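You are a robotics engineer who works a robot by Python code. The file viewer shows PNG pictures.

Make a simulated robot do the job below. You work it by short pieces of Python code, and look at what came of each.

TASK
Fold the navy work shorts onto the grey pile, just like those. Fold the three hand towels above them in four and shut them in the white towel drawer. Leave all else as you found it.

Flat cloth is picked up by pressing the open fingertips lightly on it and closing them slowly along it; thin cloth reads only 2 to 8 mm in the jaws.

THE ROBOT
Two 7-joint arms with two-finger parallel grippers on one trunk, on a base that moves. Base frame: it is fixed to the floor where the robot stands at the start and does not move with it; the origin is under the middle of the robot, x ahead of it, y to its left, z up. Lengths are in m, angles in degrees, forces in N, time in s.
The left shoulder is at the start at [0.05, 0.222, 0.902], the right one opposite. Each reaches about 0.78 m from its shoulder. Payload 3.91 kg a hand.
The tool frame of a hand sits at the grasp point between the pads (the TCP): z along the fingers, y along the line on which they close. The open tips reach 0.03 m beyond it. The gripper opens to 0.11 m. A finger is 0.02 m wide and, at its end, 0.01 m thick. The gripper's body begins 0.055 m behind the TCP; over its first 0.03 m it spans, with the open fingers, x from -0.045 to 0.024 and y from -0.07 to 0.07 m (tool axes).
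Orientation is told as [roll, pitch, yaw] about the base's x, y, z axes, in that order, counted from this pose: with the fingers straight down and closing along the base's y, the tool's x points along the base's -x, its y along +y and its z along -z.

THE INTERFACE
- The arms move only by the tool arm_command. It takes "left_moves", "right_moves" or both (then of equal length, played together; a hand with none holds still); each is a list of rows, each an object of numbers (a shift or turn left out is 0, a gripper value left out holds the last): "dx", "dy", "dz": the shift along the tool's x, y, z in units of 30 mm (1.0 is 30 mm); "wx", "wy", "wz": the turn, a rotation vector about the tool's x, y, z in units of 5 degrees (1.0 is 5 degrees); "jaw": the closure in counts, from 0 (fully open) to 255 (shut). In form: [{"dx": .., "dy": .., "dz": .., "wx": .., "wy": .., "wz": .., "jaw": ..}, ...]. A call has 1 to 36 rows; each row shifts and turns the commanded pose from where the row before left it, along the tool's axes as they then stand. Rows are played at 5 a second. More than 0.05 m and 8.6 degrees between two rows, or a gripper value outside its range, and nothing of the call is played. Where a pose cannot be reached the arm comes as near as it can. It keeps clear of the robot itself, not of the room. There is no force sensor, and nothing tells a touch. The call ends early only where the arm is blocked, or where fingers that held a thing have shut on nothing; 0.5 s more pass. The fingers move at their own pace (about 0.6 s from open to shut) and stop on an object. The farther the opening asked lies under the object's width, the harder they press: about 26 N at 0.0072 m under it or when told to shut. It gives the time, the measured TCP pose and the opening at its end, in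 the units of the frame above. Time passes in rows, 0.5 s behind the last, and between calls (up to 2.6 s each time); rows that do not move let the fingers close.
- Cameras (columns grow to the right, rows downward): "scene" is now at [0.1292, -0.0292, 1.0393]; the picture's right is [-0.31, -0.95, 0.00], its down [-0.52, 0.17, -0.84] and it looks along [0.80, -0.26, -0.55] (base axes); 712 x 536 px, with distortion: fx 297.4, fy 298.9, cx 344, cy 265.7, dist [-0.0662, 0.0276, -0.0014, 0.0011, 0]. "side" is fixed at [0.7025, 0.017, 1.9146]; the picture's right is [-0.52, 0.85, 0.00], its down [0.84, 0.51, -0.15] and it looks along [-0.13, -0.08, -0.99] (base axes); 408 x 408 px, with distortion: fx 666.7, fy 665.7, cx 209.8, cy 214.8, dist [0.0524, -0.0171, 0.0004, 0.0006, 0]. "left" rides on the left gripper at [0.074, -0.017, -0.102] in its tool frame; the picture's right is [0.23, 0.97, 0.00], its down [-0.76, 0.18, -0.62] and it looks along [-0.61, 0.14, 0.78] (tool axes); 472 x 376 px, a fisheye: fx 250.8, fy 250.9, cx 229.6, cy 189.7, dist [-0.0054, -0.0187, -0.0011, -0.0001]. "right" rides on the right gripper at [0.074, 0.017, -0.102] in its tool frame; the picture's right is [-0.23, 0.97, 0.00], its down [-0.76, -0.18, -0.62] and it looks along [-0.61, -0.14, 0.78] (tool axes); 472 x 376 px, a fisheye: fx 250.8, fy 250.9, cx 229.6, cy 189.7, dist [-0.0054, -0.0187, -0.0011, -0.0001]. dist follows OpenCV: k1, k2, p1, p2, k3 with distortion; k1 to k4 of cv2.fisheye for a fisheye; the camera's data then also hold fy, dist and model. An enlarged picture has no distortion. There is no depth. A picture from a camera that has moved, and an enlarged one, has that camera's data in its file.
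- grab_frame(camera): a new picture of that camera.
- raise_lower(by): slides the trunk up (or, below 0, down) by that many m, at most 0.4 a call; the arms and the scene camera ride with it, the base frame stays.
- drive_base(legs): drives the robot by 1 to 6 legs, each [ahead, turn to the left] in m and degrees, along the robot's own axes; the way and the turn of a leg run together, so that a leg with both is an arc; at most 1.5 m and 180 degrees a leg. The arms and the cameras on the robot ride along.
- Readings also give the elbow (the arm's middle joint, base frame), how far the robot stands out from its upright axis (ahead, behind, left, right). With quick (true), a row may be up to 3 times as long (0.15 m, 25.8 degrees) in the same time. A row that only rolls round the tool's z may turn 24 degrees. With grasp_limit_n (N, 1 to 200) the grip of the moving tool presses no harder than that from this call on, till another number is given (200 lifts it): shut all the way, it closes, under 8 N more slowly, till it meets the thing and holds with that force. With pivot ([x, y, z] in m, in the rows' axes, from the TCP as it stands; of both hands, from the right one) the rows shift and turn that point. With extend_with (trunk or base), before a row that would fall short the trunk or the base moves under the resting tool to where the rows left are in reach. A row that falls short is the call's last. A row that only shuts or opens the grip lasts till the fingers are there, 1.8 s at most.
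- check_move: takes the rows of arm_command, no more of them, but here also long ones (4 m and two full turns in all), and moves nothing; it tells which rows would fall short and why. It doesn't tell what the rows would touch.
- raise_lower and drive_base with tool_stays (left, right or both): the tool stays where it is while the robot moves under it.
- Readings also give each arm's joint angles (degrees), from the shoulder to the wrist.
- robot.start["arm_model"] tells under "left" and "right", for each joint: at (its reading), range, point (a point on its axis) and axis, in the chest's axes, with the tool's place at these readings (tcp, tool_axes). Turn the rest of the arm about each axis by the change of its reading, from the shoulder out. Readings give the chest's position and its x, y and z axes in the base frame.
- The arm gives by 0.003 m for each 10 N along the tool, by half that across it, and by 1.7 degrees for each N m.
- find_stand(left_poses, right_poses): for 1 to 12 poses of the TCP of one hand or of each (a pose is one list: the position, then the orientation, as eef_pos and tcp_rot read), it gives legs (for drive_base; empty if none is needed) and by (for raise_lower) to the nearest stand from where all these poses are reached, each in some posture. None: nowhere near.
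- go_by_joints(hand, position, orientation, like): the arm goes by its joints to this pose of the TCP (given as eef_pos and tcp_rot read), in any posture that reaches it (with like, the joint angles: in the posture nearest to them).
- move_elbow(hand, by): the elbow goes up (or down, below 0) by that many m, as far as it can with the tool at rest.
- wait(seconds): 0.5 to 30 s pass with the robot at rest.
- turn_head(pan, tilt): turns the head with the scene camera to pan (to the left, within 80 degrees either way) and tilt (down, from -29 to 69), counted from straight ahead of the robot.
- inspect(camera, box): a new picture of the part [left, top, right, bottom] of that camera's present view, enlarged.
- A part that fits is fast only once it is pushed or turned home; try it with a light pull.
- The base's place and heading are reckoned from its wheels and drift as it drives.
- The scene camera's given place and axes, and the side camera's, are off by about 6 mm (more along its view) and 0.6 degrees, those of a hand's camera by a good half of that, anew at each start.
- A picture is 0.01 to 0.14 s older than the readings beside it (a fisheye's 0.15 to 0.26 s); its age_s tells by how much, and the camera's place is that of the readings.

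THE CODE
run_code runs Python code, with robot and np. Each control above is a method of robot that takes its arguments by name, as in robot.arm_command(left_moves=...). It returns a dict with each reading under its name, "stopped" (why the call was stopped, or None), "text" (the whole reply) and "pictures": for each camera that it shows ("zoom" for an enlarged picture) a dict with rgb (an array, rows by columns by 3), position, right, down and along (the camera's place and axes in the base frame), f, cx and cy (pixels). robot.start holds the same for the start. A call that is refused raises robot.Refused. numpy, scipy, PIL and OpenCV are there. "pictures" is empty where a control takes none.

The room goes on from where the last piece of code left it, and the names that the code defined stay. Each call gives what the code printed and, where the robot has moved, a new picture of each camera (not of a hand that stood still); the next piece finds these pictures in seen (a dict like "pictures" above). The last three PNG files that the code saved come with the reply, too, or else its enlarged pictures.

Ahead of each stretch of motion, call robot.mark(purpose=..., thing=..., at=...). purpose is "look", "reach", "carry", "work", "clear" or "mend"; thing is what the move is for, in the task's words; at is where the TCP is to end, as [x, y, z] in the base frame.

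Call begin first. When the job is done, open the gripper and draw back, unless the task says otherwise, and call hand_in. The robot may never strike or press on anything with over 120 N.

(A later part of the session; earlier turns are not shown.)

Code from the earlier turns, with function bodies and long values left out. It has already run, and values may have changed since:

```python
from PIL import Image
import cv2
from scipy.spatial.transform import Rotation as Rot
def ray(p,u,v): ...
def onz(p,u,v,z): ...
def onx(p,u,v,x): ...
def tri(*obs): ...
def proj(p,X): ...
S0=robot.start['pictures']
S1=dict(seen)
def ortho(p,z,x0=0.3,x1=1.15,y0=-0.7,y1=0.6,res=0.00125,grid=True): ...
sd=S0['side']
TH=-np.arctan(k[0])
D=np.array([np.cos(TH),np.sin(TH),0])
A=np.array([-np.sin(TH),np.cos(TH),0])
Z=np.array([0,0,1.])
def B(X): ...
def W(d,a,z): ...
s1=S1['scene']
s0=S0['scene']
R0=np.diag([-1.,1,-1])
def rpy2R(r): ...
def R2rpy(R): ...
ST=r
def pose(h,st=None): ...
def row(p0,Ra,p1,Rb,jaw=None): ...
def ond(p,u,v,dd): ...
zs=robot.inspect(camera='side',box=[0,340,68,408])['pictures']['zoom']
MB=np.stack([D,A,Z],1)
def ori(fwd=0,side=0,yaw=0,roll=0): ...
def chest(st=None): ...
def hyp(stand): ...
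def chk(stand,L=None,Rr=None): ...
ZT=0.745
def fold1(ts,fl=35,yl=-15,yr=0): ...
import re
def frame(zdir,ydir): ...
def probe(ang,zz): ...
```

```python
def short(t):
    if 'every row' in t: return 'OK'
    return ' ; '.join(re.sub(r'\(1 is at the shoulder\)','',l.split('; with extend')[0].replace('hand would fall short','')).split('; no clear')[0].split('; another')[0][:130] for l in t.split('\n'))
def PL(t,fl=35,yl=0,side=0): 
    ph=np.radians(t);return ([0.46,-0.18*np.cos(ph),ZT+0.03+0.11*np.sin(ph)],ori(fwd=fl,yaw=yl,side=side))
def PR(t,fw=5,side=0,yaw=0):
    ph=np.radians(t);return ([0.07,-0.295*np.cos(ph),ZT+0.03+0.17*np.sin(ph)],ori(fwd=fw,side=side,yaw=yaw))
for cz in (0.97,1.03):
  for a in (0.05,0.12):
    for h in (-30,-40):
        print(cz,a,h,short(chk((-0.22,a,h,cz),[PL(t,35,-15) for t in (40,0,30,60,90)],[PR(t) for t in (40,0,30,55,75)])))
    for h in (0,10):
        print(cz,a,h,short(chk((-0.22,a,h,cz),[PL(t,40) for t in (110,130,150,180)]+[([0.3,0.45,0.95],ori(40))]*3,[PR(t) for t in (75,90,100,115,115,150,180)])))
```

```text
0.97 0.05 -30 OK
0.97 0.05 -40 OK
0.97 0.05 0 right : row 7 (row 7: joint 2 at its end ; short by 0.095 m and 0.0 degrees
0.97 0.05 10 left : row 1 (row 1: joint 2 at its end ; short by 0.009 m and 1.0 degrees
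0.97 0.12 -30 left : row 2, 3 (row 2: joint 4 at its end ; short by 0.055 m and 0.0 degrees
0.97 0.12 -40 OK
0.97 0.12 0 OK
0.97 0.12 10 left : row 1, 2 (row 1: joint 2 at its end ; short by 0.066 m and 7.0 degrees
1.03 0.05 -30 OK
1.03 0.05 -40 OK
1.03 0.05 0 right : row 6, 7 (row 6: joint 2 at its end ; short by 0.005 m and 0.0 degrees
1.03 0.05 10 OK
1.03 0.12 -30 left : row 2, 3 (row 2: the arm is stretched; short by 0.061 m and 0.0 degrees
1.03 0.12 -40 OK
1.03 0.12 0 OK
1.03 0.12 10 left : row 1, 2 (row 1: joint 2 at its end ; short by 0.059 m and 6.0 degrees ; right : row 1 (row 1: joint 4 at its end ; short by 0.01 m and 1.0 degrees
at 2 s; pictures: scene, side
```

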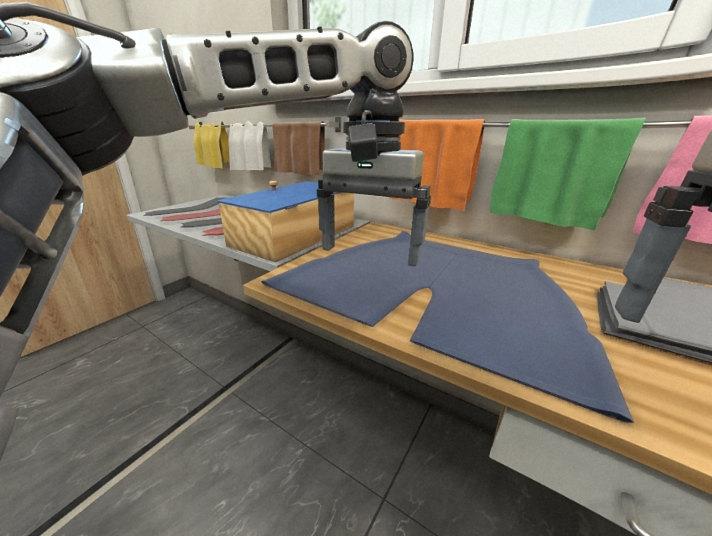

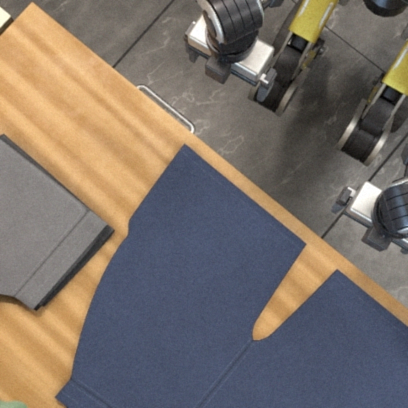

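```python
st=(-0.23,0.09,-38,1.0)
t1=short(chk(st,[PL(t,38,-15) for t in (40,0,30,60,90)],[PR(t) for t in (40,0,30,55,75)]))
t2=short(chk((-0.23,0.09,4,1.0),[PL(t,40) for t in (120,130,150,180)]+[([0.3,0.45,0.95],ori(40))]*3,[PR(t) for t in (80,90,100,115,115,150,180)]))
print(t1,t2)
def show(r,keys=('stopped','clock','left_eef_pos','left_tcp_rot','left_finger_gap','left_elbow','right_eef_pos','right_tcp_rot','right_finger_gap','right_elbow','robot x, y, heading','chest position')):
    global ST
    ST=r
    print({k:r[k] for k in ('stopped','clock','robot x, y, heading') if k in r},'chest',B(r['chest position']))
    for h in ('left','right'):
        print(' ',h,'tcp',B(r[h+'_eef_pos']),'gap',r[h+'_finger_gap'],'elbow',B(r[h+'_elbow']).round(2),'q',r[h+'_joint angles'])
if t1=='OK':
    c=B([0.0004,0.001,0]);h0=-0.3-np.degrees(TH)
    v=np.array(st[:2])-c[:2];hd=np.degrees(np.arctan2(v[1],v[0]))
    robot.mark(purpose='reach',thing='navy work shorts',at=W(0.46,-0.18,0.78).tolist())
    r=robot.raise_lower(by=0.1)
    r=robot.drive_base(legs=[[0,float(hd-h0)],[float(np.linalg.norm(v)),0],[0,float(st[2]-hd)]])
    print(r['text']);show(r)
    r=robot.turn_head(pan=15,tilt=33);show(r)
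```

```text
OK OK
clock: 11.5
left_eef_pos: [0.7165, 0.0366, 1.0296]
left_tcp_rot: [0.0, 0.0, -45.2]
left_finger_gap: 0.11
left_joint angles: [131.7, 30.1, -112.4, 80.5, 124.6, -96.9, 45.3]
left_elbow: [0.702, 0.321, 1.174]
right_eef_pos: [0.437, -0.1163, 1.0565]
right_tcp_rot: [0.1, 0.0, -45.3]
right_finger_gap: 0.11
right_joint angles: [141.5, 34.4, -109.8, 97.3, -47.7, 96.9, -121.9]
right_elbow: [0.156, -0.165, 1.198]
trunk travel left (down, up): [-0.244, 0.238]
robot x, y, heading: [0.2717, 0.2519, -45.0]
stands out: [0.51, 0.29, 0.43, 0.44]
chest position: [0.2712, 0.2512, 1.002]
chest axes: [[0.7042, -0.71, 0.0], [0.71, 0.7042, -0.0001], [0.0001, 0.0001, 1.0]]
head pan, tilt: [25.0, 25.1]
{'stopped': None, 'clock': 11.5, 'robot x, y, heading': [0.2717, 0.2519, -45.0]} chest [-0.2312  0.0817  1.002 ]
  left tcp [ 0.2417 -0.062   1.0296] gap 0.11 elbow [0.18 0.22 1.17] q [131.7, 30.1, -112.4, 80.5, 124.6, -96.9, 45.3]
  right tcp [-0.011  -0.256   1.0565] gap 0.11 elbow [-0.28 -0.35  1.2 ] q [141.5, 34.4, -109.8, 97.3, -47.7, 96.9, -121.9]
{'stopped': None, 'clock': 12.6, 'robot x, y, heading': [0.2717, 0.2519, -45.0]} chest [-0.2313  0.0816  1.002 ]
  left tcp [ 0.2417 -0.0623  1.0297] gap 0.11 elbow [0.18 0.22 1.17] q [131.7, 30.1, -112.4, 80.4, 124.6, -96.9, 45.3]
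  right tcp [-0.0111 -0.2562  1.0566] gap 0.11 elbow [-0.28 -0.35  1.2 ] q [141.5, 34.3, -109.9, 97.3, -47.7, 96.9, -122.0]
at 13 s; pictures: scene, right, left, side
```

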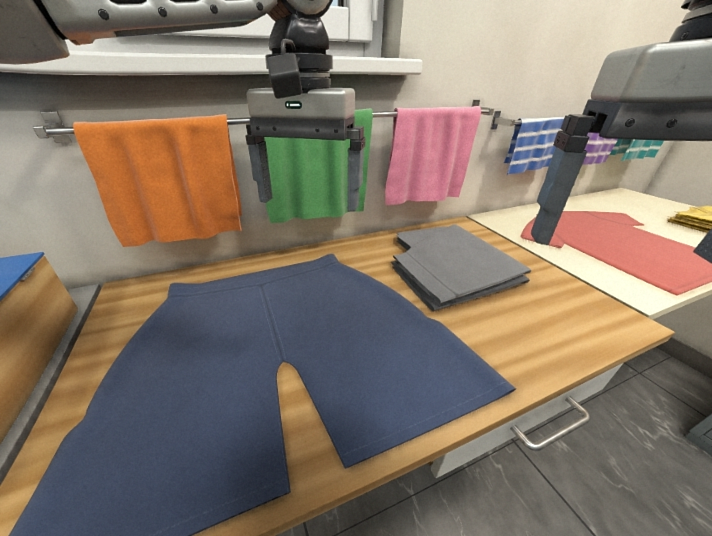

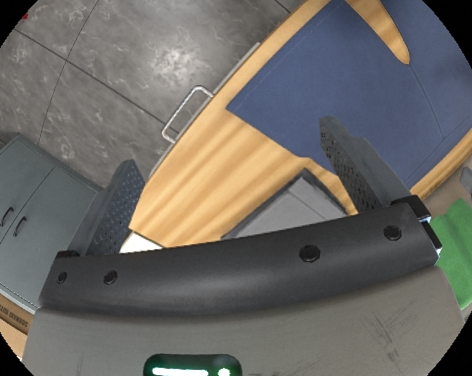

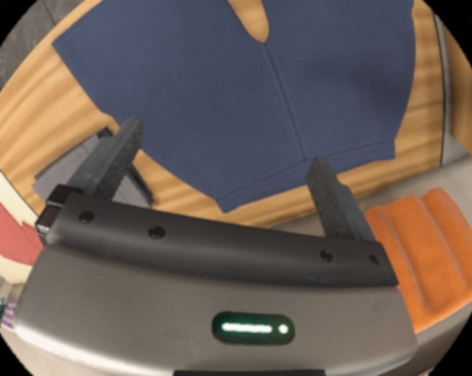

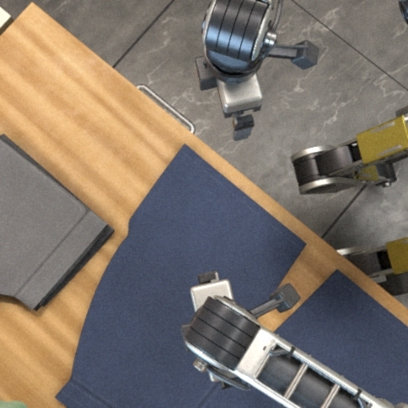

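```python
S2=dict(seen);ST2=ST
from PIL import ImageDraw
def montage(items,name,r=12,k=6,cols=7):
    n=len(items);s=(2*r+1)*k;im=Image.new('RGB',(cols*(s+4),((n+cols-1)//cols)*(s+16)),'white');dr=ImageDraw.Draw(im)
    for i,(lab,p,u,v) in enumerate(items):
        c=cv2.getRectSubPix(p['rgb'],(2*r+1,2*r+1),(float(u),float(v)))
        c=cv2.resize(c,(s,s),interpolation=cv2.INTER_CUBIC);x0=(i%cols)*(s+4);y0=(i//cols)*(s+16)
        im.paste(Image.fromarray(c),(x0,y0+14));dr.text((x0,y0),lab,fill='black')
        cx,cy=x0+s/2,y0+14+s/2
        dr.ellipse([cx-2,cy-2,cx+2,cy+2],outline='red')
    im.save(name)
V={'s0':S0['scene'],'s1':S1['scene'],'s2':S2['scene'],'sd':S0['side'],'l0':S0['left'],'r0':S0['right'],'l2':S2['left'],'r2':S2['right']}
OBS={
'hemRo':dict(s0=(364,293),s1=(632,420),s2=(515,389),sd=(185,144),l0=(11,69),r0=(219,146),l2=(52,43),r2=(226,108)),
'hemRi':dict(s0=(183,311),s1=(411,340),s2=(344,466),sd=(306,244),l0=(174,110),r0=(394,140)),
'hemLi':dict(s0=(135,316),s1=(374,325),s2=(290,492),sd=(337,269),l0=(225,129),r0=(424,141)),
'crotch':dict(s0=(192,251),s1=(429,287),s2=(284,362),sd=(255,340),l2=(264,42),r2=(408,64)),
'waistR':dict(s0=(288,194),s1=(538,260),s2=(333,253),sd=(55,397),l2=(224,212)),
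'waistL':dict(s0=(148,199),s1=(403,231),s2=(171,283),l2=(394,158)),
'tabR':dict(s0=(581,282),s2=(674,332),sd=(33,3),r0=(18,159),r2=(130,228)),
'tabL':dict(s1=(243,285),l0=(394,188)),
'hemLo':dict(s1=(262,282),l0=(376,194)),
}
montage([(n+' '+v,V[v],*uv) for n,o in OBS.items() for v,uv in o.items()],'m.png')
```

```text
at 13 s; pictures: m.png
```

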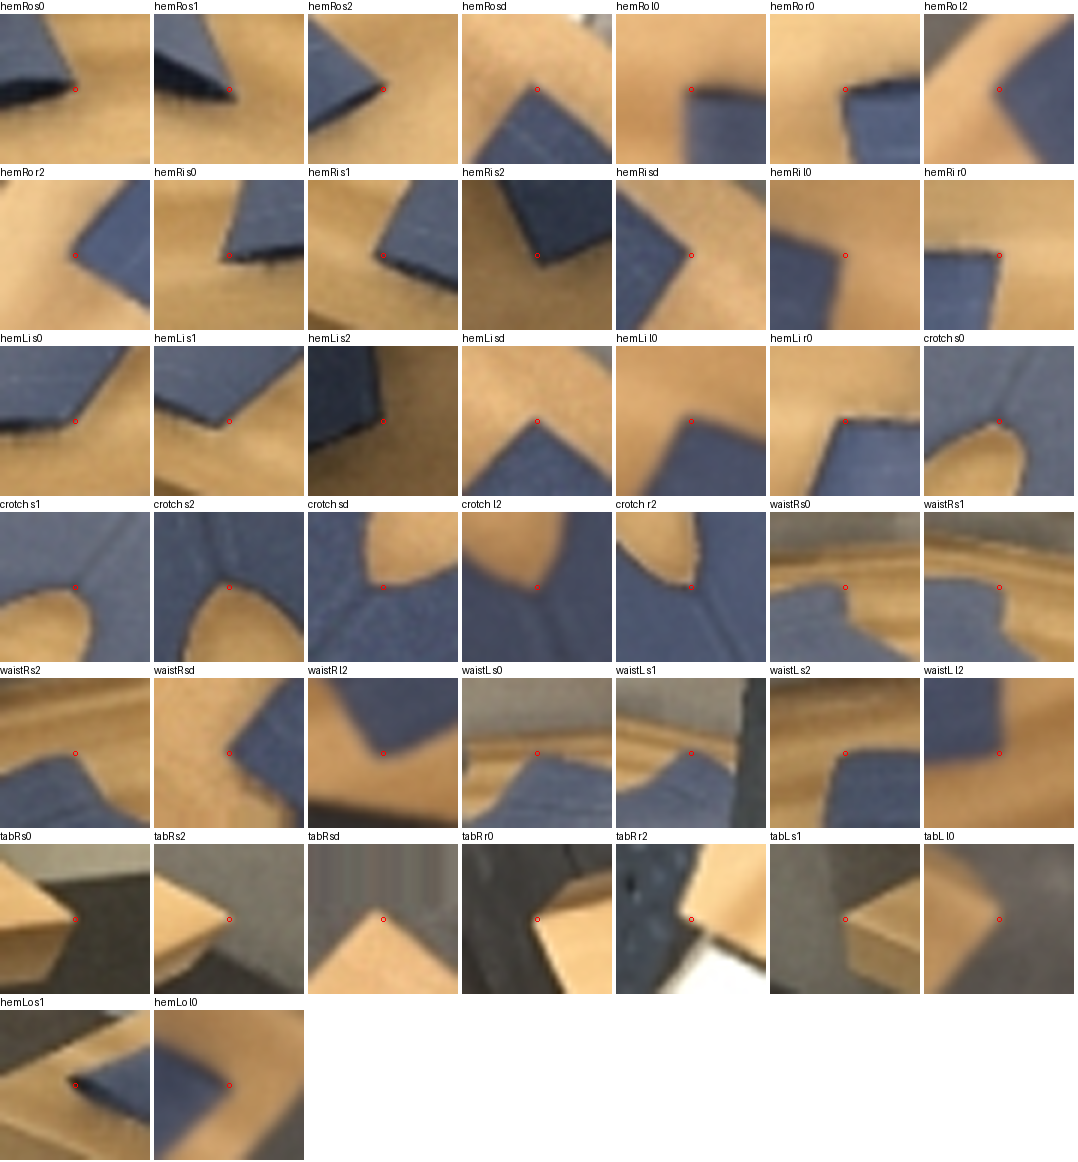

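```python
from scipy.optimize import least_squares
OBS={
'hemRo':dict(s0=(364.2,292.5),s1=(633.5,421.8),s2=(515.3,388.5),sd=(184,143),l0=(10,68.7),r0=(218,146.3),l2=(51,43.2),r2=(224.8,108.3)),
'hemRi':dict(s0=(181.5,311.7),s1=(409.3,340.2),s2=(344.6,467.8),sd=(305.8,243.7),l0=(173.8,110.3),r0=(394.3,139.6)),
'hemLi':dict(s0=(134.5,316.7),s1=(372.5,326),s2=(290,491.7),sd=(337,268.6),l0=(224,127.7),r0=(423,140.5)),
'crotch':dict(s0=(192,251.2),s1=(428.5,287.3),s2=(283.5,361.3),sd=(254.5,340),l2=(263.8,43),r2=(408.3,64)),
'waistR':dict(s0=(288,194),s1=(538.8,260.3),s2=(332.7,253),sd=(54.5,397),l2=(224,213)),
'waistL':dict(s0=(147.5,199),s1=(403,230.5),s2=(170,283),l2=(394.7,158.2)),
'tabR':dict(s0=(581.3,282),s2=(674.3,331.8),sd=(32,1),r0=(17.5,159),r2=(127.7,227)),
'tabL':dict(s1=(243,285),l0=(394.5,187)),
'hemLo':dict(s1=(260.5,281),l0=(376.5,194)),
'oTL':dict(s0=(72,57),s2=(73.5,122)),'oTR':dict(s0=(189,57.5),s1=(485,119),s2=(226,114.5)),
'gTR':dict(s1=(645,118),s2=(371.5,108.5)),'pTL':dict(s1=(694,116),s2=(396,108)),
}
CAM={'s':'scene','l':'left','r':'right'}
def corr(p,e,odo=None,piv=None):
    q=dict(p);M=np.stack([p['right'],p['down'],p['along']],1)
    U,_,Vt=np.linalg.svd(M);M=U@Vt
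    pos=np.array(p['position'])+M@e[:3];M=M@Rot.from_rotvec(e[3:]).as_matrix()
    if odo is not None:
        Rz=Rot.from_euler('z',odo[2]).as_matrix();pos=piv+Rz@(pos-piv)+np.array([odo[0],odo[1],0]);M=Rz@M
    q['position']=pos;q['right'],q['down'],q['along']=M.T;return q
names=list(OBS);piv2=np.array([0.2717,0.2519,0])
def unpack(x):
    E=dict(scene=x[0:6],side=x[6:12],left=x[12:18],right=x[18:24]);odo=x[24:27]
    VV={v:corr(V[v],E['side' if v=='sd' else CAM[v[0]]],odo if v[1]=='2' else None,piv2) for v in V}
    return E,odo,VV,dict(zip(names,x[27:].reshape(-1,3)))
def res(x):
    E,odo,VV,P=unpack(x);o=[]
    for n in names:
        for v,uv in OBS[n].items(): o+=list((proj(VV[v],P[n])[0]-uv)/0.6)
    for c,s in (('scene',1),('side',1),('left',.55),('right',.55)):
        o+=list(E[c][:3]/(np.array([.004,.004,.007])*s))+list(E[c][3:]/np.radians(0.4*s))
    o+=list(odo/np.array([.03,.03,.05]))
    o+=[(P['tabR'][2]-P['tabL'][2])/0.001,(P['hemRi'][2]-P['tabR'][2]-0.004)/0.002,(P['hemLi'][2]-P['tabR'][2]-0.004)/0.002]
    return np.array(o)
x0=np.concatenate([np.zeros(27)]+[tri(*[(V[v],*uv) for v,uv in OBS[n].items()])[0] for n in names])
sol=least_squares(res,x0,loss='soft_l1',x_scale=0.01)
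E,odo,VV,P=unpack(sol.x)
print('rms',np.sqrt(np.mean(res(sol.x)**2)))
for c in E: print(c,E[c][:3],np.degrees(E[c][3:]))
print('odo',odo[:2],np.degrees(odo[2]))
for n in names: print(n,B(P[n]),[np.round(np.linalg.norm(proj(VV[v],P[n])[0]-uv),1) for v,uv in OBS[n].items()])
```

```text
rms 1.3120377502167615
scene [-0.0025  0.0044 -0.0084] [ 0.2585  0.271  -0.0488]
side [0.0006 0.002  0.0016] [-0.3217  0.1166  0.3291]
left [-0.      0.0027 -0.0047] [-0.2023  0.0039 -0.1822]
right [0.0023 0.0005 0.0082] [0.1462 0.0093 0.6091]
odo [0.0012 0.0103] -0.859067377572953
hemRo [ 0.0293 -0.3087  0.745 ] [np.float64(0.1), np.float64(0.6), np.float64(0.6), np.float64(0.3), np.float64(0.1), np.float64(0.2), np.float64(0.6), np.float64(0.6)]
hemRi [ 0.0311 -0.0265  0.7412] [np.float64(0.2), np.float64(0.2), np.float64(0.1), np.float64(0.4), np.float64(0.2), np.float64(0.2)]
hemLi [0.0309 0.0419 0.7416] [np.float64(0.7), np.float64(0.3), np.float64(0.1), np.float64(0.1), np.float64(0.3), np.float64(0.4)]
crotch [0.2203 0.006  0.7409] [np.float64(0.4), np.float64(0.5), np.float64(0.3), np.float64(2.0), np.float64(0.3), np.float64(0.3)]
waistR [ 0.5075 -0.1911  0.7485] [np.float64(0.3), np.float64(0.2), np.float64(0.5), np.float64(0.3), np.float64(0.3)]
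waistL [0.5082 0.1938 0.7579] [np.float64(0.4), np.float64(0.5), np.float64(0.6), np.float64(0.2)]
tabR [ 0.0024 -0.7004  0.7373] [np.float64(0.2), np.float64(0.4), np.float64(0.0), np.float64(0.4), np.float64(8.0)]
tabL [0.0086 0.3575 0.7373] [np.float64(0.5), np.float64(0.4)]
hemLo [0.033  0.3238 0.7452] [np.float64(0.4), np.float64(0.3)]
oTL [0.5365 0.2533 1.0808] [np.float64(1.1), np.float64(0.6)]
oTR [0.5436 0.0094 1.0804] [np.float64(0.2), np.float64(0.2), np.float64(0.1)]
gTR [ 0.5354 -0.2981  1.08  ] [np.float64(0.3), np.float64(0.4)]
pTL [ 0.5419 -0.3652  1.0797] [np.float64(0.0), np.float64(0.1)]
at 13 s; pictures: none, as the robot has not moved
```

```python
from scipy.interpolate import PchipInterpolator, CubicHermiteSpline
from scipy.spatial.transform import Slerp
ZT=0.737
ODO=dict(o=odo.copy(),piv=piv2.copy())
def _Rz(): return Rot.from_euler('z',ODO['o'][2]).as_matrix()
def toB(p,R=None):
    q=B(ODO['piv']+_Rz()@(np.array(p,float)-ODO['piv'])+np.array([*ODO['o'][:2],0]))
    return q if R is None else (q,MB.T@_Rz()@R)
def fromB(p,R=None):
    q=ODO['piv']+_Rz().T@(W(*p)-np.array([*ODO['o'][:2],0])-ODO['piv'])
    return q if R is None else (q,_Rz().T@MB@R)
def cam(name,p=None):
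    """picture with its camera corrected and given in the bench frame"""
    p=p or seen[name]
    q=corr(p,E[name],None if name=='side' else ODO['o'],ODO['piv'])
    q['position']=B(q['position'])
    for k in ('right','down','along'): q[k]=MB.T@q[k]
    return q
def zoom(name,box):
    """enlarged picture, in the bench frame"""
    z=robot.inspect(camera=name,box=[int(b) for b in box])['pictures']['zoom']
    f=robot.grab_frame(camera=name)['pictures'][name];c=cam(name,f)
    M0=np.stack([f['right'],f['down'],f['along']],1);M1=np.stack([c['right'],c['down'],c['along']],1);T=M1@np.linalg.inv(M0)
    q=dict(z);q['position']=c['position']
    for k in ('right','down','along'): q[k]=T@np.array(z[k])
    return q
def standB():
    c,Rc=chest();p,R=toB(c,Rc);return np.array([p[0],p[1],np.degrees(np.arctan2(R[1,0],R[0,0])),p[2]])
CMD={};JAW=dict(left=0.11,right=0.11)
def sync(hs=('left','right')):
    for h in hs: CMD[h]=pose(h)
def cur(h): return toB(*CMD[h])
def show(r):
    global ST
    ST=r
    print('t',r['clock'],'stopped',r['stopped'],'stand',standB().round(3))
    for h in ('left','right'):
        p,R=pose(h);e=toB(p)-cur(h)[0] if h in CMD else 0
        print(' ',h,'tcp',toB(p),'err mm',np.round(e*1000,1),'rot err %.1f'%np.degrees(Rot.from_matrix(R.T@CMD[h][1]).magnitude()),'gap',r[h+'_finger_gap'],'elbow',toB(r[h+'_elbow']).round(2),'q',np.round(r[h+'_joint angles']).astype(int).tolist())
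def j2c(g): return float(np.clip(255*(1-g/0.11),0,255))
def plan(ways,v=0.035,w=7.0,ns=None,start=None):
    """ways: hand -> list of (p,R,gap or None) in the bench frame; a smooth path through them, as lists of poses"""
    K={}
    for h,ws in ways.items():
        p,R=start[h] if start else cur(h);g=JAW[h];k=[(p,R,g)]
        for wp in ws:
            p=p if wp[0] is None else np.array(wp[0],float);R=R if len(wp)<2 or wp[1] is None else wp[1];g=g if len(wp)<3 or wp[2] is None else wp[2];k.append((p,R,g))
        K[h]=k
    m=len(next(iter(K.values())))-1
    vs=np.broadcast_to(v,(m,))
    if ns is None:
        ns=[max(1,*[int(np.ceil(max(np.linalg.norm(k[i+1][0]-k[i][0])/vs[i],np.degrees(Rot.from_matrix(k[i][1].T@k[i+1][1]).magnitude())/w)-1e-6)) for k in K.values()]) for i in range(m)]
    while True:
        s=np.concatenate([[0],np.cumsum(ns)]);t=np.arange(1,s[-1]+1);out={};bad=set()
        for h,k in K.items():
            Pp=np.array([a[0] for a in k]);der=PchipInterpolator(s,Pp).derivative()(s)
            der[0]=0.6*(Pp[1]-Pp[0])/ns[0];der[-1]=0.4*(Pp[-1]-Pp[-2])/ns[-1]
            ps=CubicHermiteSpline(s,Pp,der)(t);Rs=Slerp(s,Rot.from_matrix([a[1] for a in k]))(t).as_matrix();gs=np.interp(t,s,[a[2] for a in k])
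            out[h]=list(zip(ps,Rs,gs))
            for i in np.where(np.linalg.norm(np.diff(np.vstack([Pp[0],ps]),axis=0),axis=1)>0.049)[0]: bad.add(int(np.searchsorted(s,i,side='right')-1))
        if not bad: return out
        ns=[n+(i in bad) for i,n in enumerate(ns)]
def mkrows(h,ps,p0=None):
    p,R=p0 or CMD[h];rows=[]
    for q,Q,g in ps:
        q,Q=fromB(q,Q);rows.append(row(p,R,q,Q,j2c(g)));p,R=q,Q
    return rows,(p,R)
def test(L=None,R=None,**k):
    ways={h:w for h,w in (('left',L),('right',R)) if w};pl=plan(ways,**k);n=len(next(iter(pl.values())))
    idx=np.arange(n) if n<=36 else np.round(np.linspace(0,n-1,36)).astype(int)
    return n,short(robot.check_move(**{h+'_moves':mkrows(h,[ps[i] for i in idx])[0] for h,ps in pl.items()})['text'])
def go(L=None,R=None,v=0.035,w=7.0,ns=None,force=False,quiet=False,**kw):
    global ST
    ways={h:x for h,x in (('left',L),('right',R)) if x}
    if not force:
        n,t=test(L,R,v=v,w=w,ns=ns)
        if t!='OK': raise RuntimeError('not in reach (%d rows): %s'%(n,t))
    pl=plan(ways,v,w,ns);n=len(next(iter(pl.values())))
    for i in range(0,n,36):
        a={};ends={}
        for h,ps in pl.items(): a[h+'_moves'],ends[h]=mkrows(h,ps[i:i+36])
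        r=robot.arm_command(**a,**kw);ST=r
        for h in pl: CMD[h]=ends[h];JAW[h]=pl[h][min(i+36,n)-1][2]
        if r['stopped']:
            show(r);print(r['text']);sync(list(pl));raise RuntimeError('stopped: %s'%r['stopped'])
    if not quiet: show(r)
    return r
def mark(purpose,thing,at): robot.mark(purpose=purpose,thing=thing,at=[round(float(x),3) for x in fromB(at)])
def top(c,z=ZT+0.004,d0=-0.1,d1=0.62,a0=-0.72,a1=0.40,res=0.001,step=0.05):
    ds=np.arange(d1,d0,-res);As=np.arange(a1,a0,-res);X,Y=np.meshgrid(ds,As,indexing='ij')
    Pp=np.stack([X.ravel(),Y.ravel(),np.full(X.size,z)],1);uv=proj(c,Pp).astype(np.float32)
    cc=(Pp-c['position'])@c['along']/np.linalg.norm(Pp-c['position'],axis=1);uv[cc<0.35]=-10
    im=np.ascontiguousarray(cv2.remap(c['rgb'],uv[:,0].reshape(X.shape),uv[:,1].reshape(X.shape),cv2.INTER_CUBIC));ov=im.copy()
    for x in np.arange(np.ceil(d0/step)*step,d1,step):
        rr=int(round((d1-x)/res));cv2.line(ov,(0,rr),(im.shape[1],rr),(255,255,0),1)
    for y in np.arange(np.ceil(a0/step)*step,a1,step):
        cc=int(round((a1-y)/res));cv2.line(ov,(cc,0),(cc,im.shape[0]),(255,255,0),1)
    im=cv2.addWeighted(im,0.7,ov,0.3,0)
    for x in np.arange(np.ceil(d0/step)*step,d1,step): cv2.putText(im,'%.2f'%x,(2,int((d1-x)/res)-2),0,0.4,(255,255,255),1)
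    for y in np.arange(np.ceil(a0/step)*step,a1,step): cv2.putText(im,'%.2f'%y,(int((a1-y)/res)+2,12),0,0.4,(255,255,255),1)
    return im
def save(im,n): Image.fromarray(np.ascontiguousarray(im)).save(n)
sync();show(ST)
save(top(cam('side',S0['side'])),'a.png');save(top(cam('scene')),'b.png');save(top(cam('left')),'c.png')
```

```text
t 12.6 stopped None stand [ -0.232   0.092 -37.277   1.002]
  left tcp [ 0.239  -0.059   1.0297] err mm [0. 0. 0.] rot err 0.0 gap 0.11 elbow [0.19 0.22 1.17] q [132, 30, -112, 80, 125, -97, 45]
  right tcp [-0.0166 -0.2491  1.0566] err mm [0. 0. 0.] rot err 0.0 gap 0.11 elbow [-0.29 -0.34  1.2 ] q [142, 34, -110, 97, -48, 97, -122]
at 13 s; pictures: a.png, b.png, c.png
```

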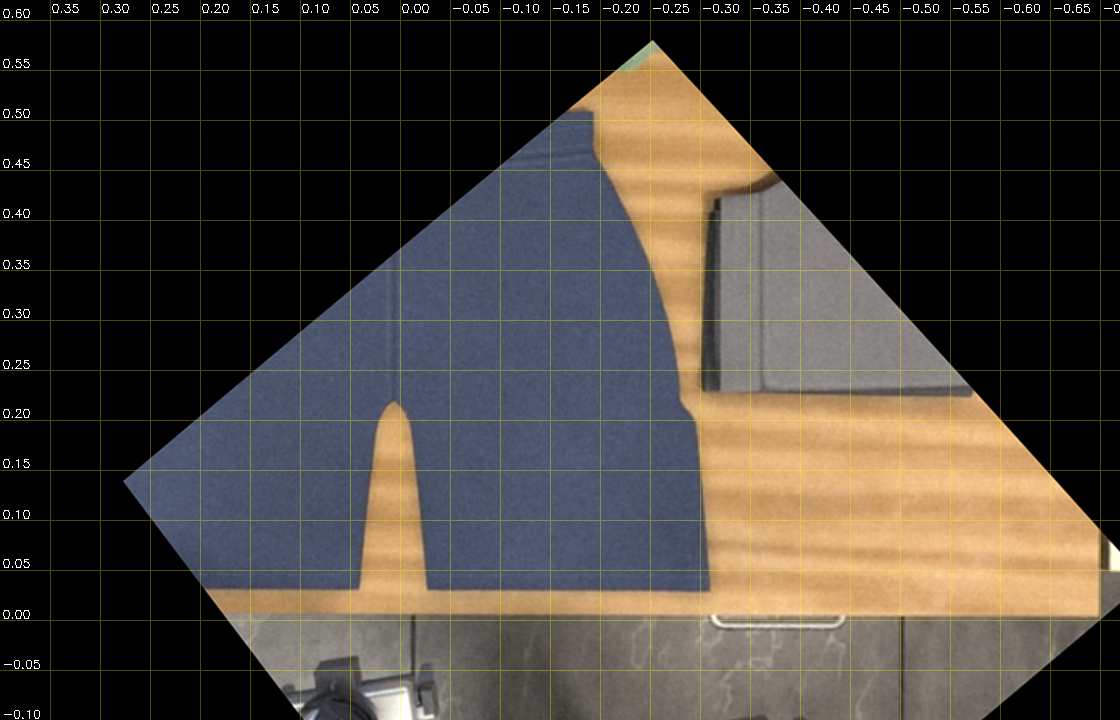

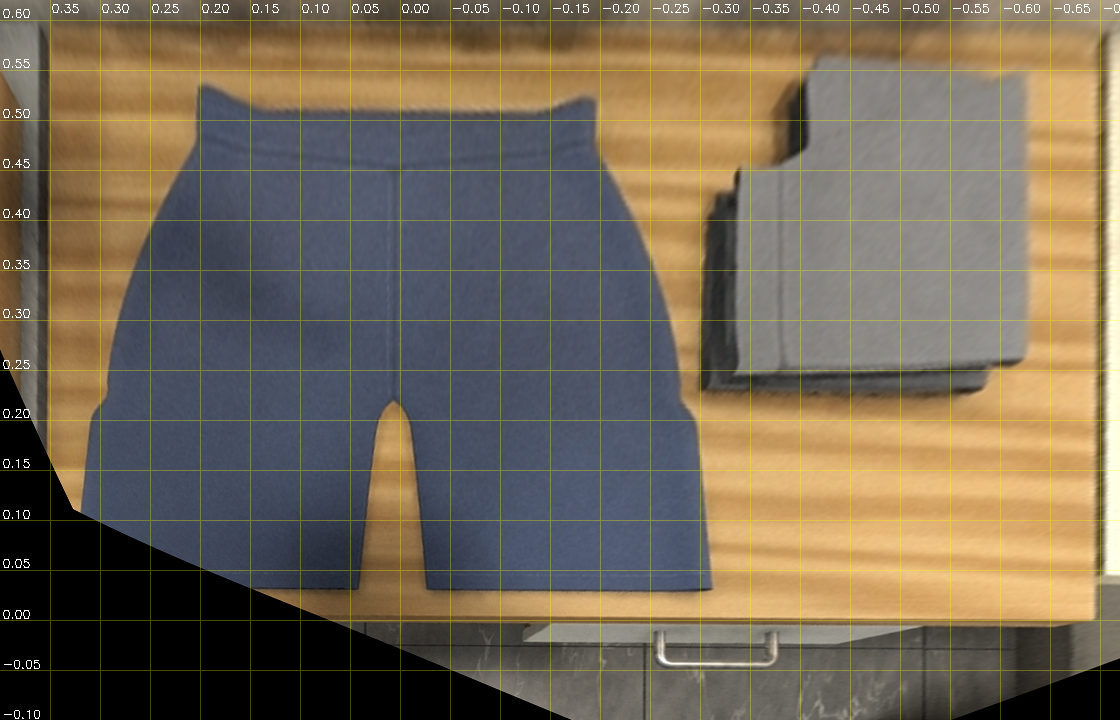

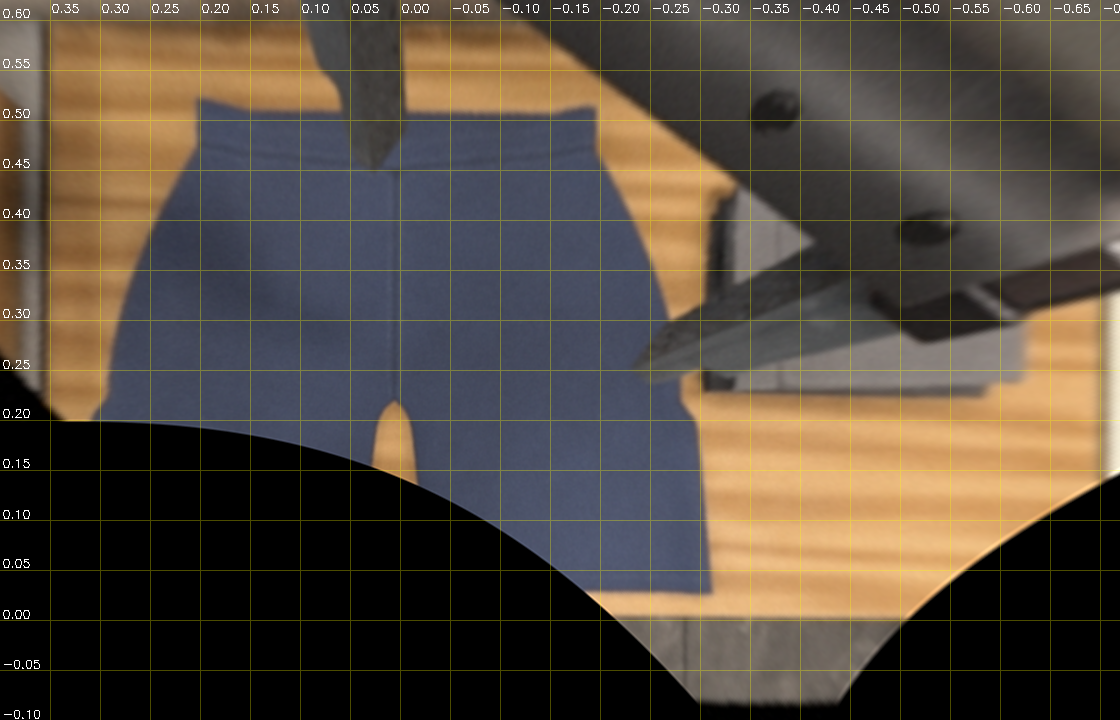

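```python
RL=ori(fwd=38,yaw=-4);RR=ori(fwd=5)
gL=np.array([0.465,-0.162,ZT+0.030]);gR=np.array([0.063,-0.276,ZT+0.031])
L=[([0.42,-0.15,0.87],ori(fwd=33,yaw=-10),0.05),(gL+[0,0,0.028],RL,0.05)]
Rw=[([0.05,-0.272,0.87],ori(fwd=4,yaw=-6),0.05),(gR+[0,0,0.028],RR,0.05)]
print(test(L+[(gL,),],Rw+[(gR,)]))
mark('reach','navy work shorts',gL)
r=go(L,Rw)
```

```text
(12, 'OK')
t 15.4 stopped None stand [ -0.232   0.092 -37.277   1.002]
  left tcp [ 0.4647 -0.1622  0.7947] err mm [-0.3 -0.2 -0.3] rot err 0.3 gap 0.05 elbow [0.2  0.08 1.01] q [94, 9, -123, 38, 81, -58, 73]
  right tcp [ 0.0626 -0.2751  0.7951] err mm [-0.4  0.9 -0.9] rot err 0.3 gap 0.05 elbow [-0.21 -0.38  1.08] q [110, 30, -119, 100, -78, 65, -154]
at 15 s; pictures: scene, right, left, side
```

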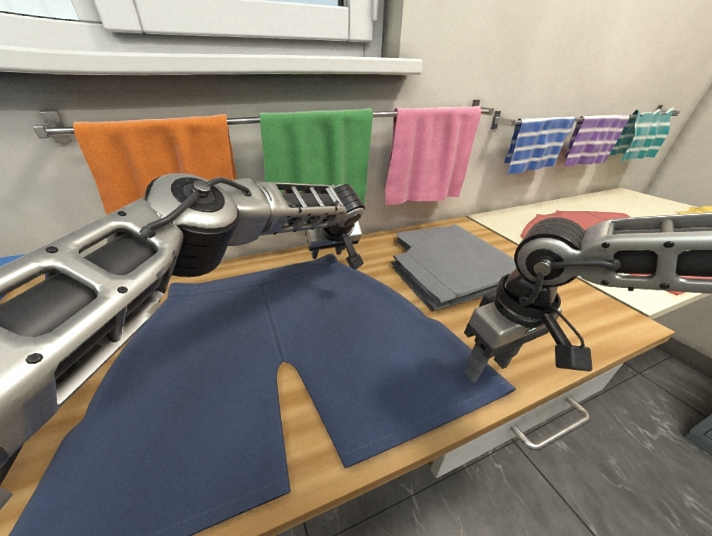

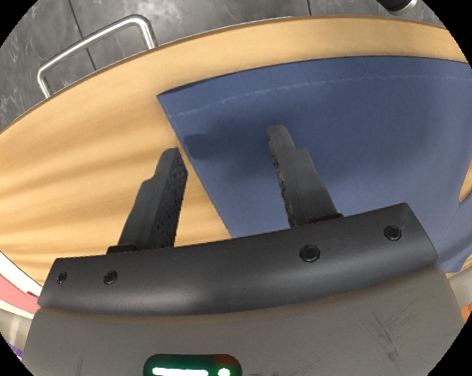

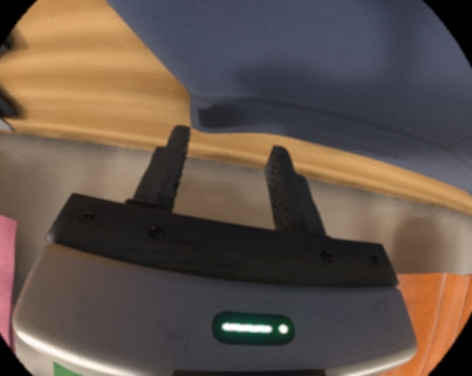

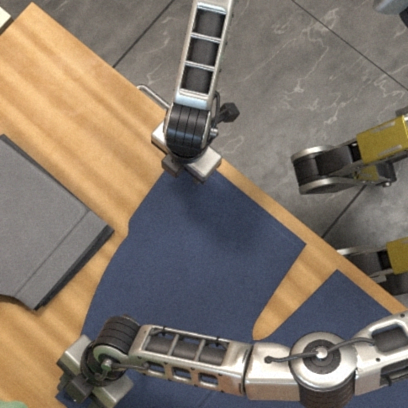

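```python
def tips(p,R,g):
    return [np.array([p+R@np.array([x,s*(g/2+y),0.03]) for x,y in ((-.008,0),(.008,0),(.008,.01),(-.008,.01))]) for s in (-1,1)]
def overlay(c,polys,k=2,crop=None):
    im=cv2.resize(c['rgb'],None,fx=k,fy=k,interpolation=cv2.INTER_CUBIC)
    for Pp,col in polys:
        uv=(proj(c,Pp)+0.5)*k-0.5
        cv2.polylines(im,[np.round(uv).astype(np.int32)],len(Pp)>2,col,1,cv2.LINE_AA)
    if crop: im=im[crop[1]*k:crop[3]*k,crop[0]*k:crop[2]*k]
    return im
for h,g,R in (('left',gL,RL),('right',gR,RR)):
    p,Q=toB(*pose(h))
    save(overlay(cam(h),[(t,(255,0,0)) for t in tips(p,Q,0.05)]+[(t,(0,255,0)) for t in tips(g,R,0.05)],k=4,crop=(120,50,350,200)),h+'.png')
print(tri((cam('right'),157.5,96),(cam('scene',S2['scene']),515.3,388.5)),onz(cam('right'),157.5,96,0.745))
```

```text
(array([ 0.0292, -0.3067,  0.7462]), [0.0002, 0.0002]) [ 0.0298 -0.3072  0.745 ]
at 15 s; pictures: left.png, right.png
```

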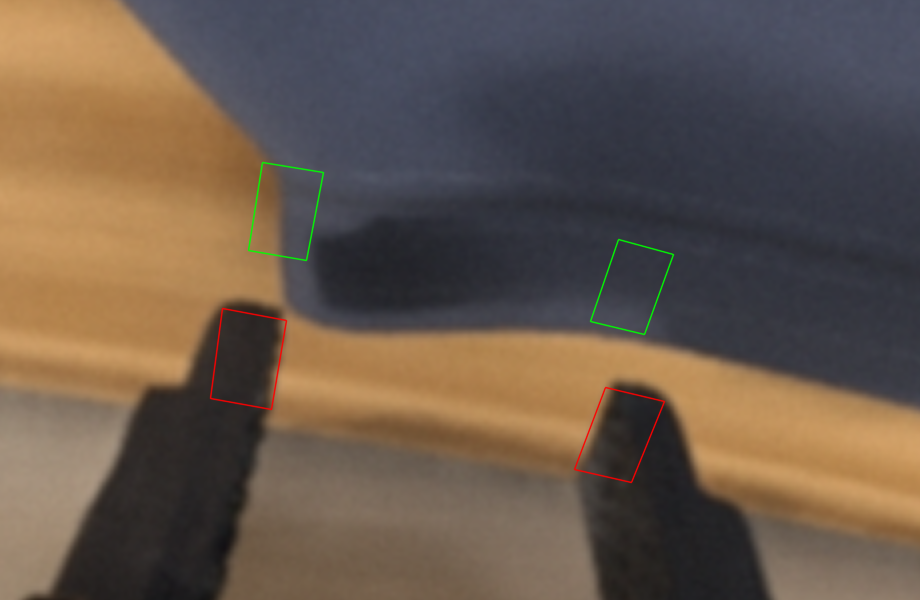

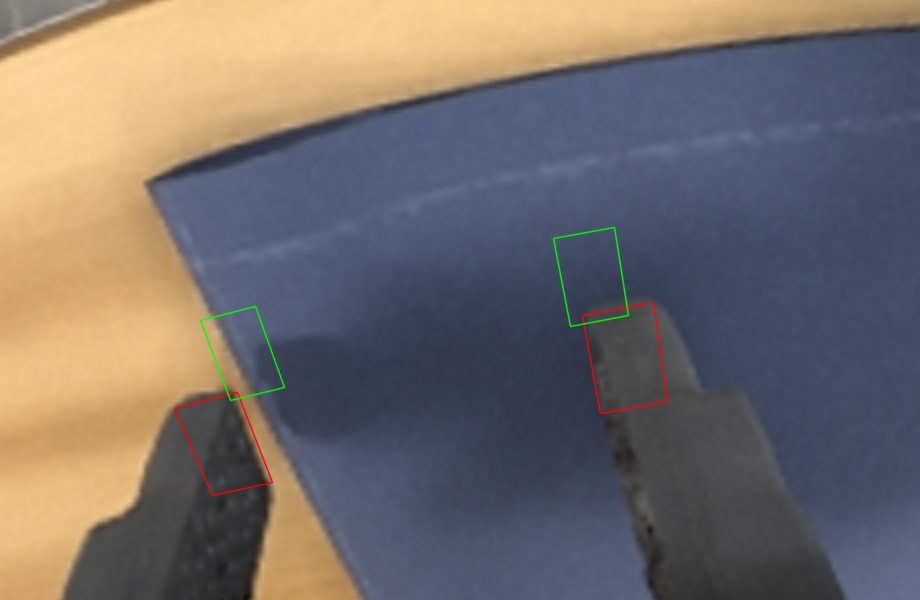

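```python
gL=np.array([0.465,-0.169,ZT+0.031]);gR=np.array([0.063,-0.285,ZT+0.032])
r=go([(gL+[0,0,0.014],),(gL,)],[(gR+[0,0,0.014],),(gR,)],ns=[2,3])
```

```text
t 16.8 stopped None stand [ -0.232   0.092 -37.285   1.002]
  left tcp [ 0.465  -0.1689  0.7722] err mm [0.  0.1 4.2] rot err 0.5 gap 0.05 elbow [0.19 0.07 0.99] q [90, 6, -122, 31, 81, -56, 71]
  right tcp [ 0.0626 -0.2849  0.7725] err mm [-0.4  0.1  3.5] rot err 0.3 gap 0.0499 elbow [-0.21 -0.38  1.07] q [106, 31, -120, 98, -80, 63, -155]
at 17 s; pictures: scene, right, left, side
```

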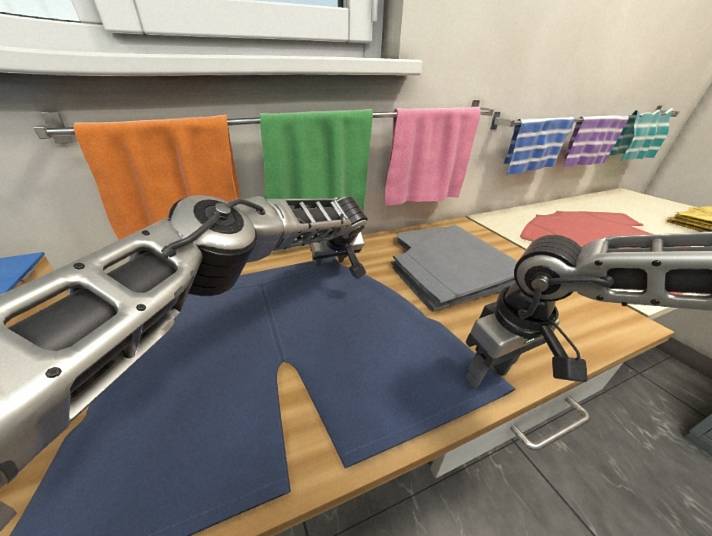

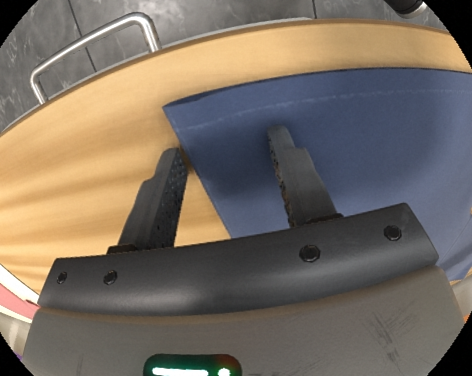

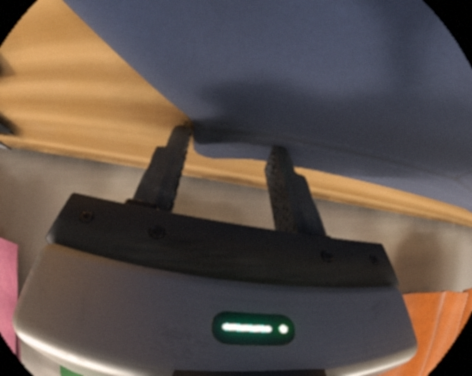

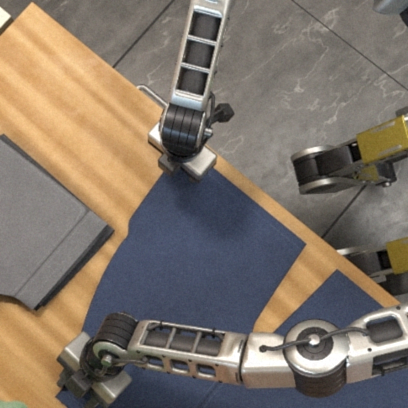

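```python
mark('work','navy work shorts',gL+[0,0.02,0.002])
r=go([(gL+[0,0.017,0.002],None,0.014),(gL+[0,0.02,0.002],None,0.0),(None,)],[(gR+[0,0.017,0.0015],None,0.014),(gR+[0,0.02,0.0015],None,0.0),(None,)],ns=[7,1,2])
z=zoom('right',[150,60,310,190]);z=zoom('left',[150,70,310,200])
```

```text
t 19.1 stopped None stand [ -0.232   0.092 -37.277   1.003]
  left tcp [ 0.464  -0.1515  0.7726] err mm [-1.  -2.5  2.6] rot err 0.6 gap 0.007 elbow [0.2  0.09 1.01] q [93, 11, -124, 42, 78, -55, 77]
  right tcp [ 0.0626 -0.2655  0.7737] err mm [-0.4 -0.5  3.2] rot err 0.2 gap 0.0038 elbow [-0.2  -0.37  1.07] q [108, 29, -120, 101, -81, 62, -150]
at 19 s; pictures: scene, right, left, side, 096_zoom.png, 098_zoom.png
```

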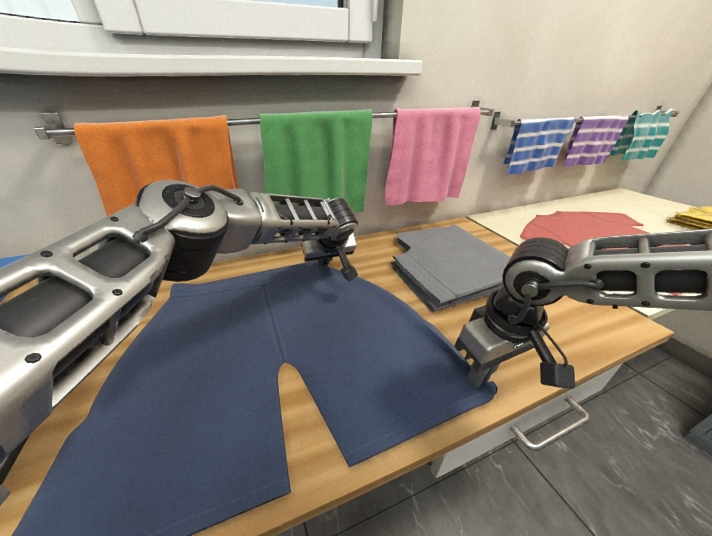

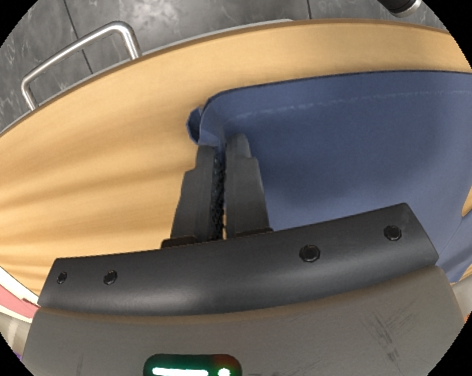

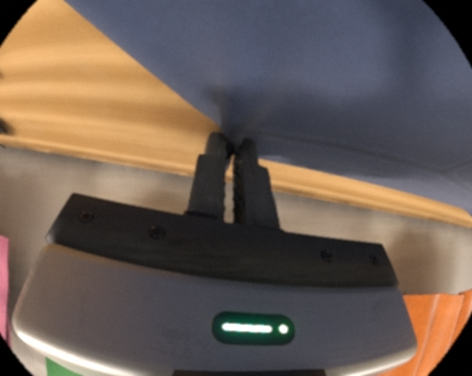

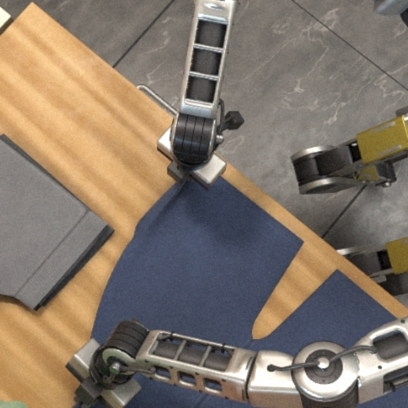

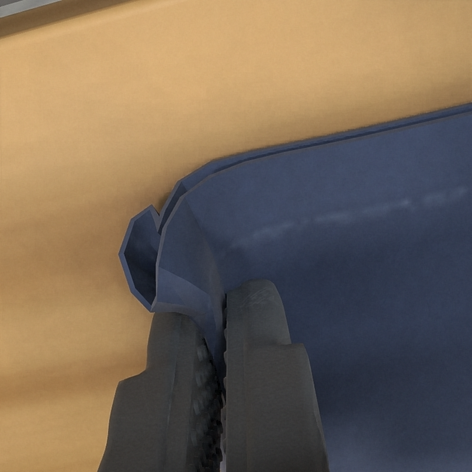

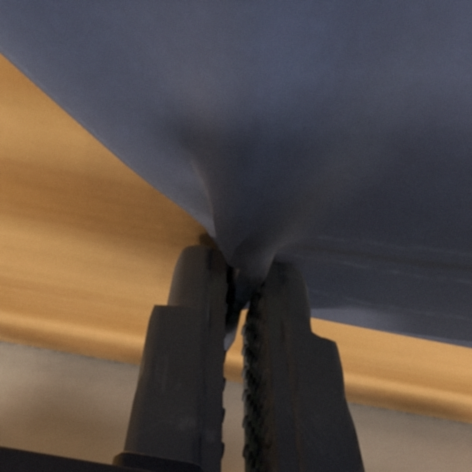

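```python
zt=ZT+0.035
L=[([0.463,-0.135,zt+0.045],ori(38,0,-4)),([0.460,-0.06,zt+0.105],ori(38,-5,-2)),([0.458,0.06,zt+0.10],ori(38,-12,0))]
Rw=[([0.066,-0.245,zt+0.07],ori(5)),([0.070,-0.155,zt+0.16],ori(5)),([0.072,-0.03,zt+0.17],ori(5))]
print(test(L,Rw,v=0.025))
# the turn under resting tools, as the arms will feel it
s=standB();rows={'left':[],'right':[]}
for h,ws in (('left',L),('right',Rw)):
    p,R=CMD[h]
    seq=[fromB(np.array(w[0]),w[1]) for w in ws]+[hyp((s[0],s[1],hd,s[3]))(*ws[-1]) for hd in (-30,-22,-14,-6,0,4)]
    if h=='left': ex=[([0.465,0.16,zt+0.01],ori(38,-30)),([0.40,0.33,0.93],ori(38,-10)),([0.3,0.45,0.95],ori(38)),([0.3,0.45,0.95],ori(38))]
    else: ex=[([0.07,0.10,zt+0.12],ori(5)),([0.07,0.12,zt+0.11],ori(5)),([0.07,0.2,zt+0.08],ori(5)),([0.065,0.275,zt+0.01],ori(5))]
    seq+=[hyp((s[0],s[1],4,s[3]))(*w) for w in ex]
    for q,Q in seq: rows[h].append(row(p,R,q,Q));p,R=q,Q
t=short(robot.check_move(left_moves=rows['left'],right_moves=rows['right'])['text']);print(t)
mark('work','navy work shorts',[0.458,0.06,zt+0.10])
r=go(L,Rw,v=0.025)
```

```text
(15, 'OK')
OK
t 22.7 stopped None stand [ -0.232   0.092 -37.277   1.002]
  left tcp [0.4576 0.0597 0.8719] err mm [-0.4 -0.3 -0.1] rot err 0.2 gap 0.0047 elbow [0.21 0.35 1.06] q [117, 60, -123, 95, 66, -59, 85]
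  right tcp [ 0.0719 -0.0296  0.9422] err mm [-0.1  0.4  0.2] rot err 0.1 gap 0.0038 elbow [-0.13 -0.25  1.18] q [128, 1, -99, 99, -58, 75, -126]
at 23 s; pictures: scene, right, left, side
```

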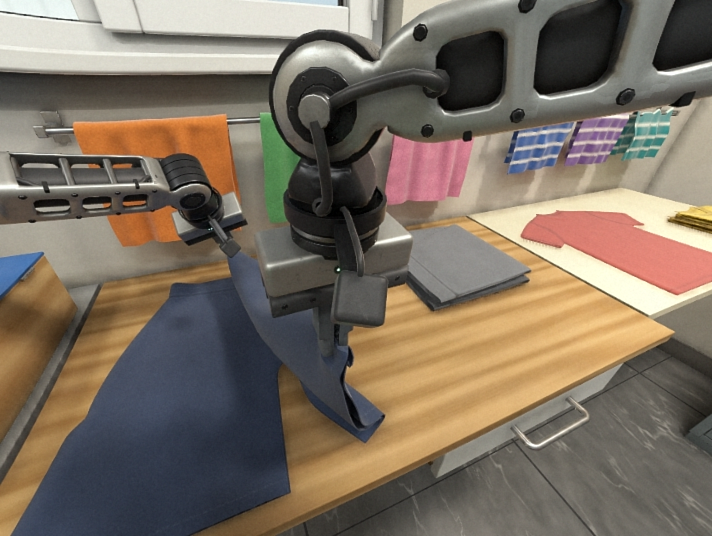

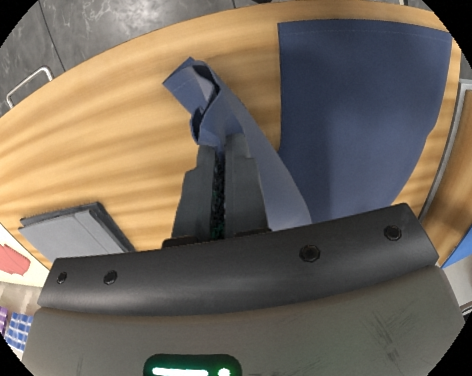

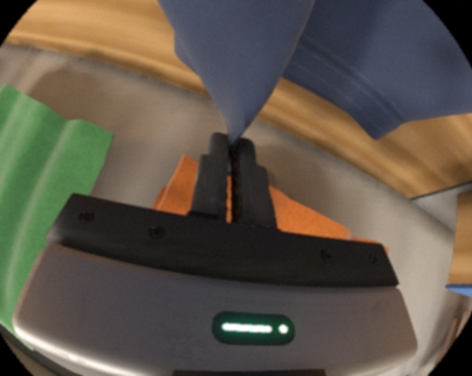

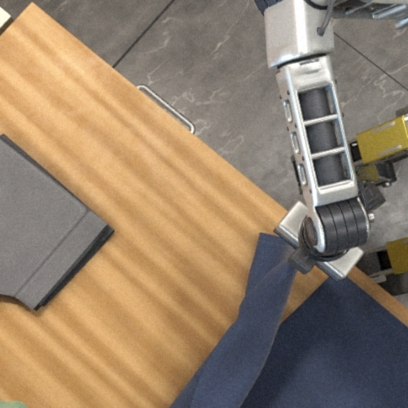

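```python
S3=dict(seen)
mark('work','navy work shorts',[0.458,0.06,zt+0.10])
r=robot.drive_base(legs=[[0,41]],tool_stays='both');print(r['text']);show(r)
```

```text
clock: 30.2
left_eef_pos: [0.9485, 0.1167, 0.8719]
left_tcp_rot: [-14.8, -37.1, 0.9]
left_finger_gap: 0.0047
left_joint angles: [94.1, -17.0, -102.0, 20.2, 88.7, -52.1, 42.6]
left_elbow: [0.608, 0.34, 1.018]
right_eef_pos: [0.5534, 0.0854, 0.9424]
right_tcp_rot: [0.1, -4.9, -8.5]
right_finger_gap: 0.0038
right_joint angles: [141.8, 43.6, -113.8, 131.9, -58.0, 77.8, -98.7]
right_elbow: [0.433, -0.178, 1.176]
trunk travel left (down, up): [-0.244, 0.238]
robot x, y, heading: [0.2698, 0.2474, -4.9]
stands out: [0.71, 0.29, 0.29, 0.48]
chest position: [0.2712, 0.2511, 1.0021]
chest axes: [[0.9965, -0.0832, -0.0001], [0.0832, 0.9965, 0.0], [0.0001, 0.0, 1.0]]
head pan, tilt: [15.1, 33.0]
t 30.2 stopped None stand [-0.232  0.092  3.193  1.002]
  left tcp [0.4578 0.0527 0.8719] err mm [-0.2 -7.3 -0.1] rot err 0.3 gap 0.0047 elbow [0.09 0.23 1.02] q [94, -17, -102, 20, 89, -52, 43]
  right tcp [ 0.0708 -0.033   0.9424] err mm [-1.2 -3.   0.4] rot err 0.5 gap 0.0038 elbow [-0.01 -0.31  1.18] q [142, 44, -114, 132, -58, 78, -99]
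at 30 s; pictures: scene, left, side
```

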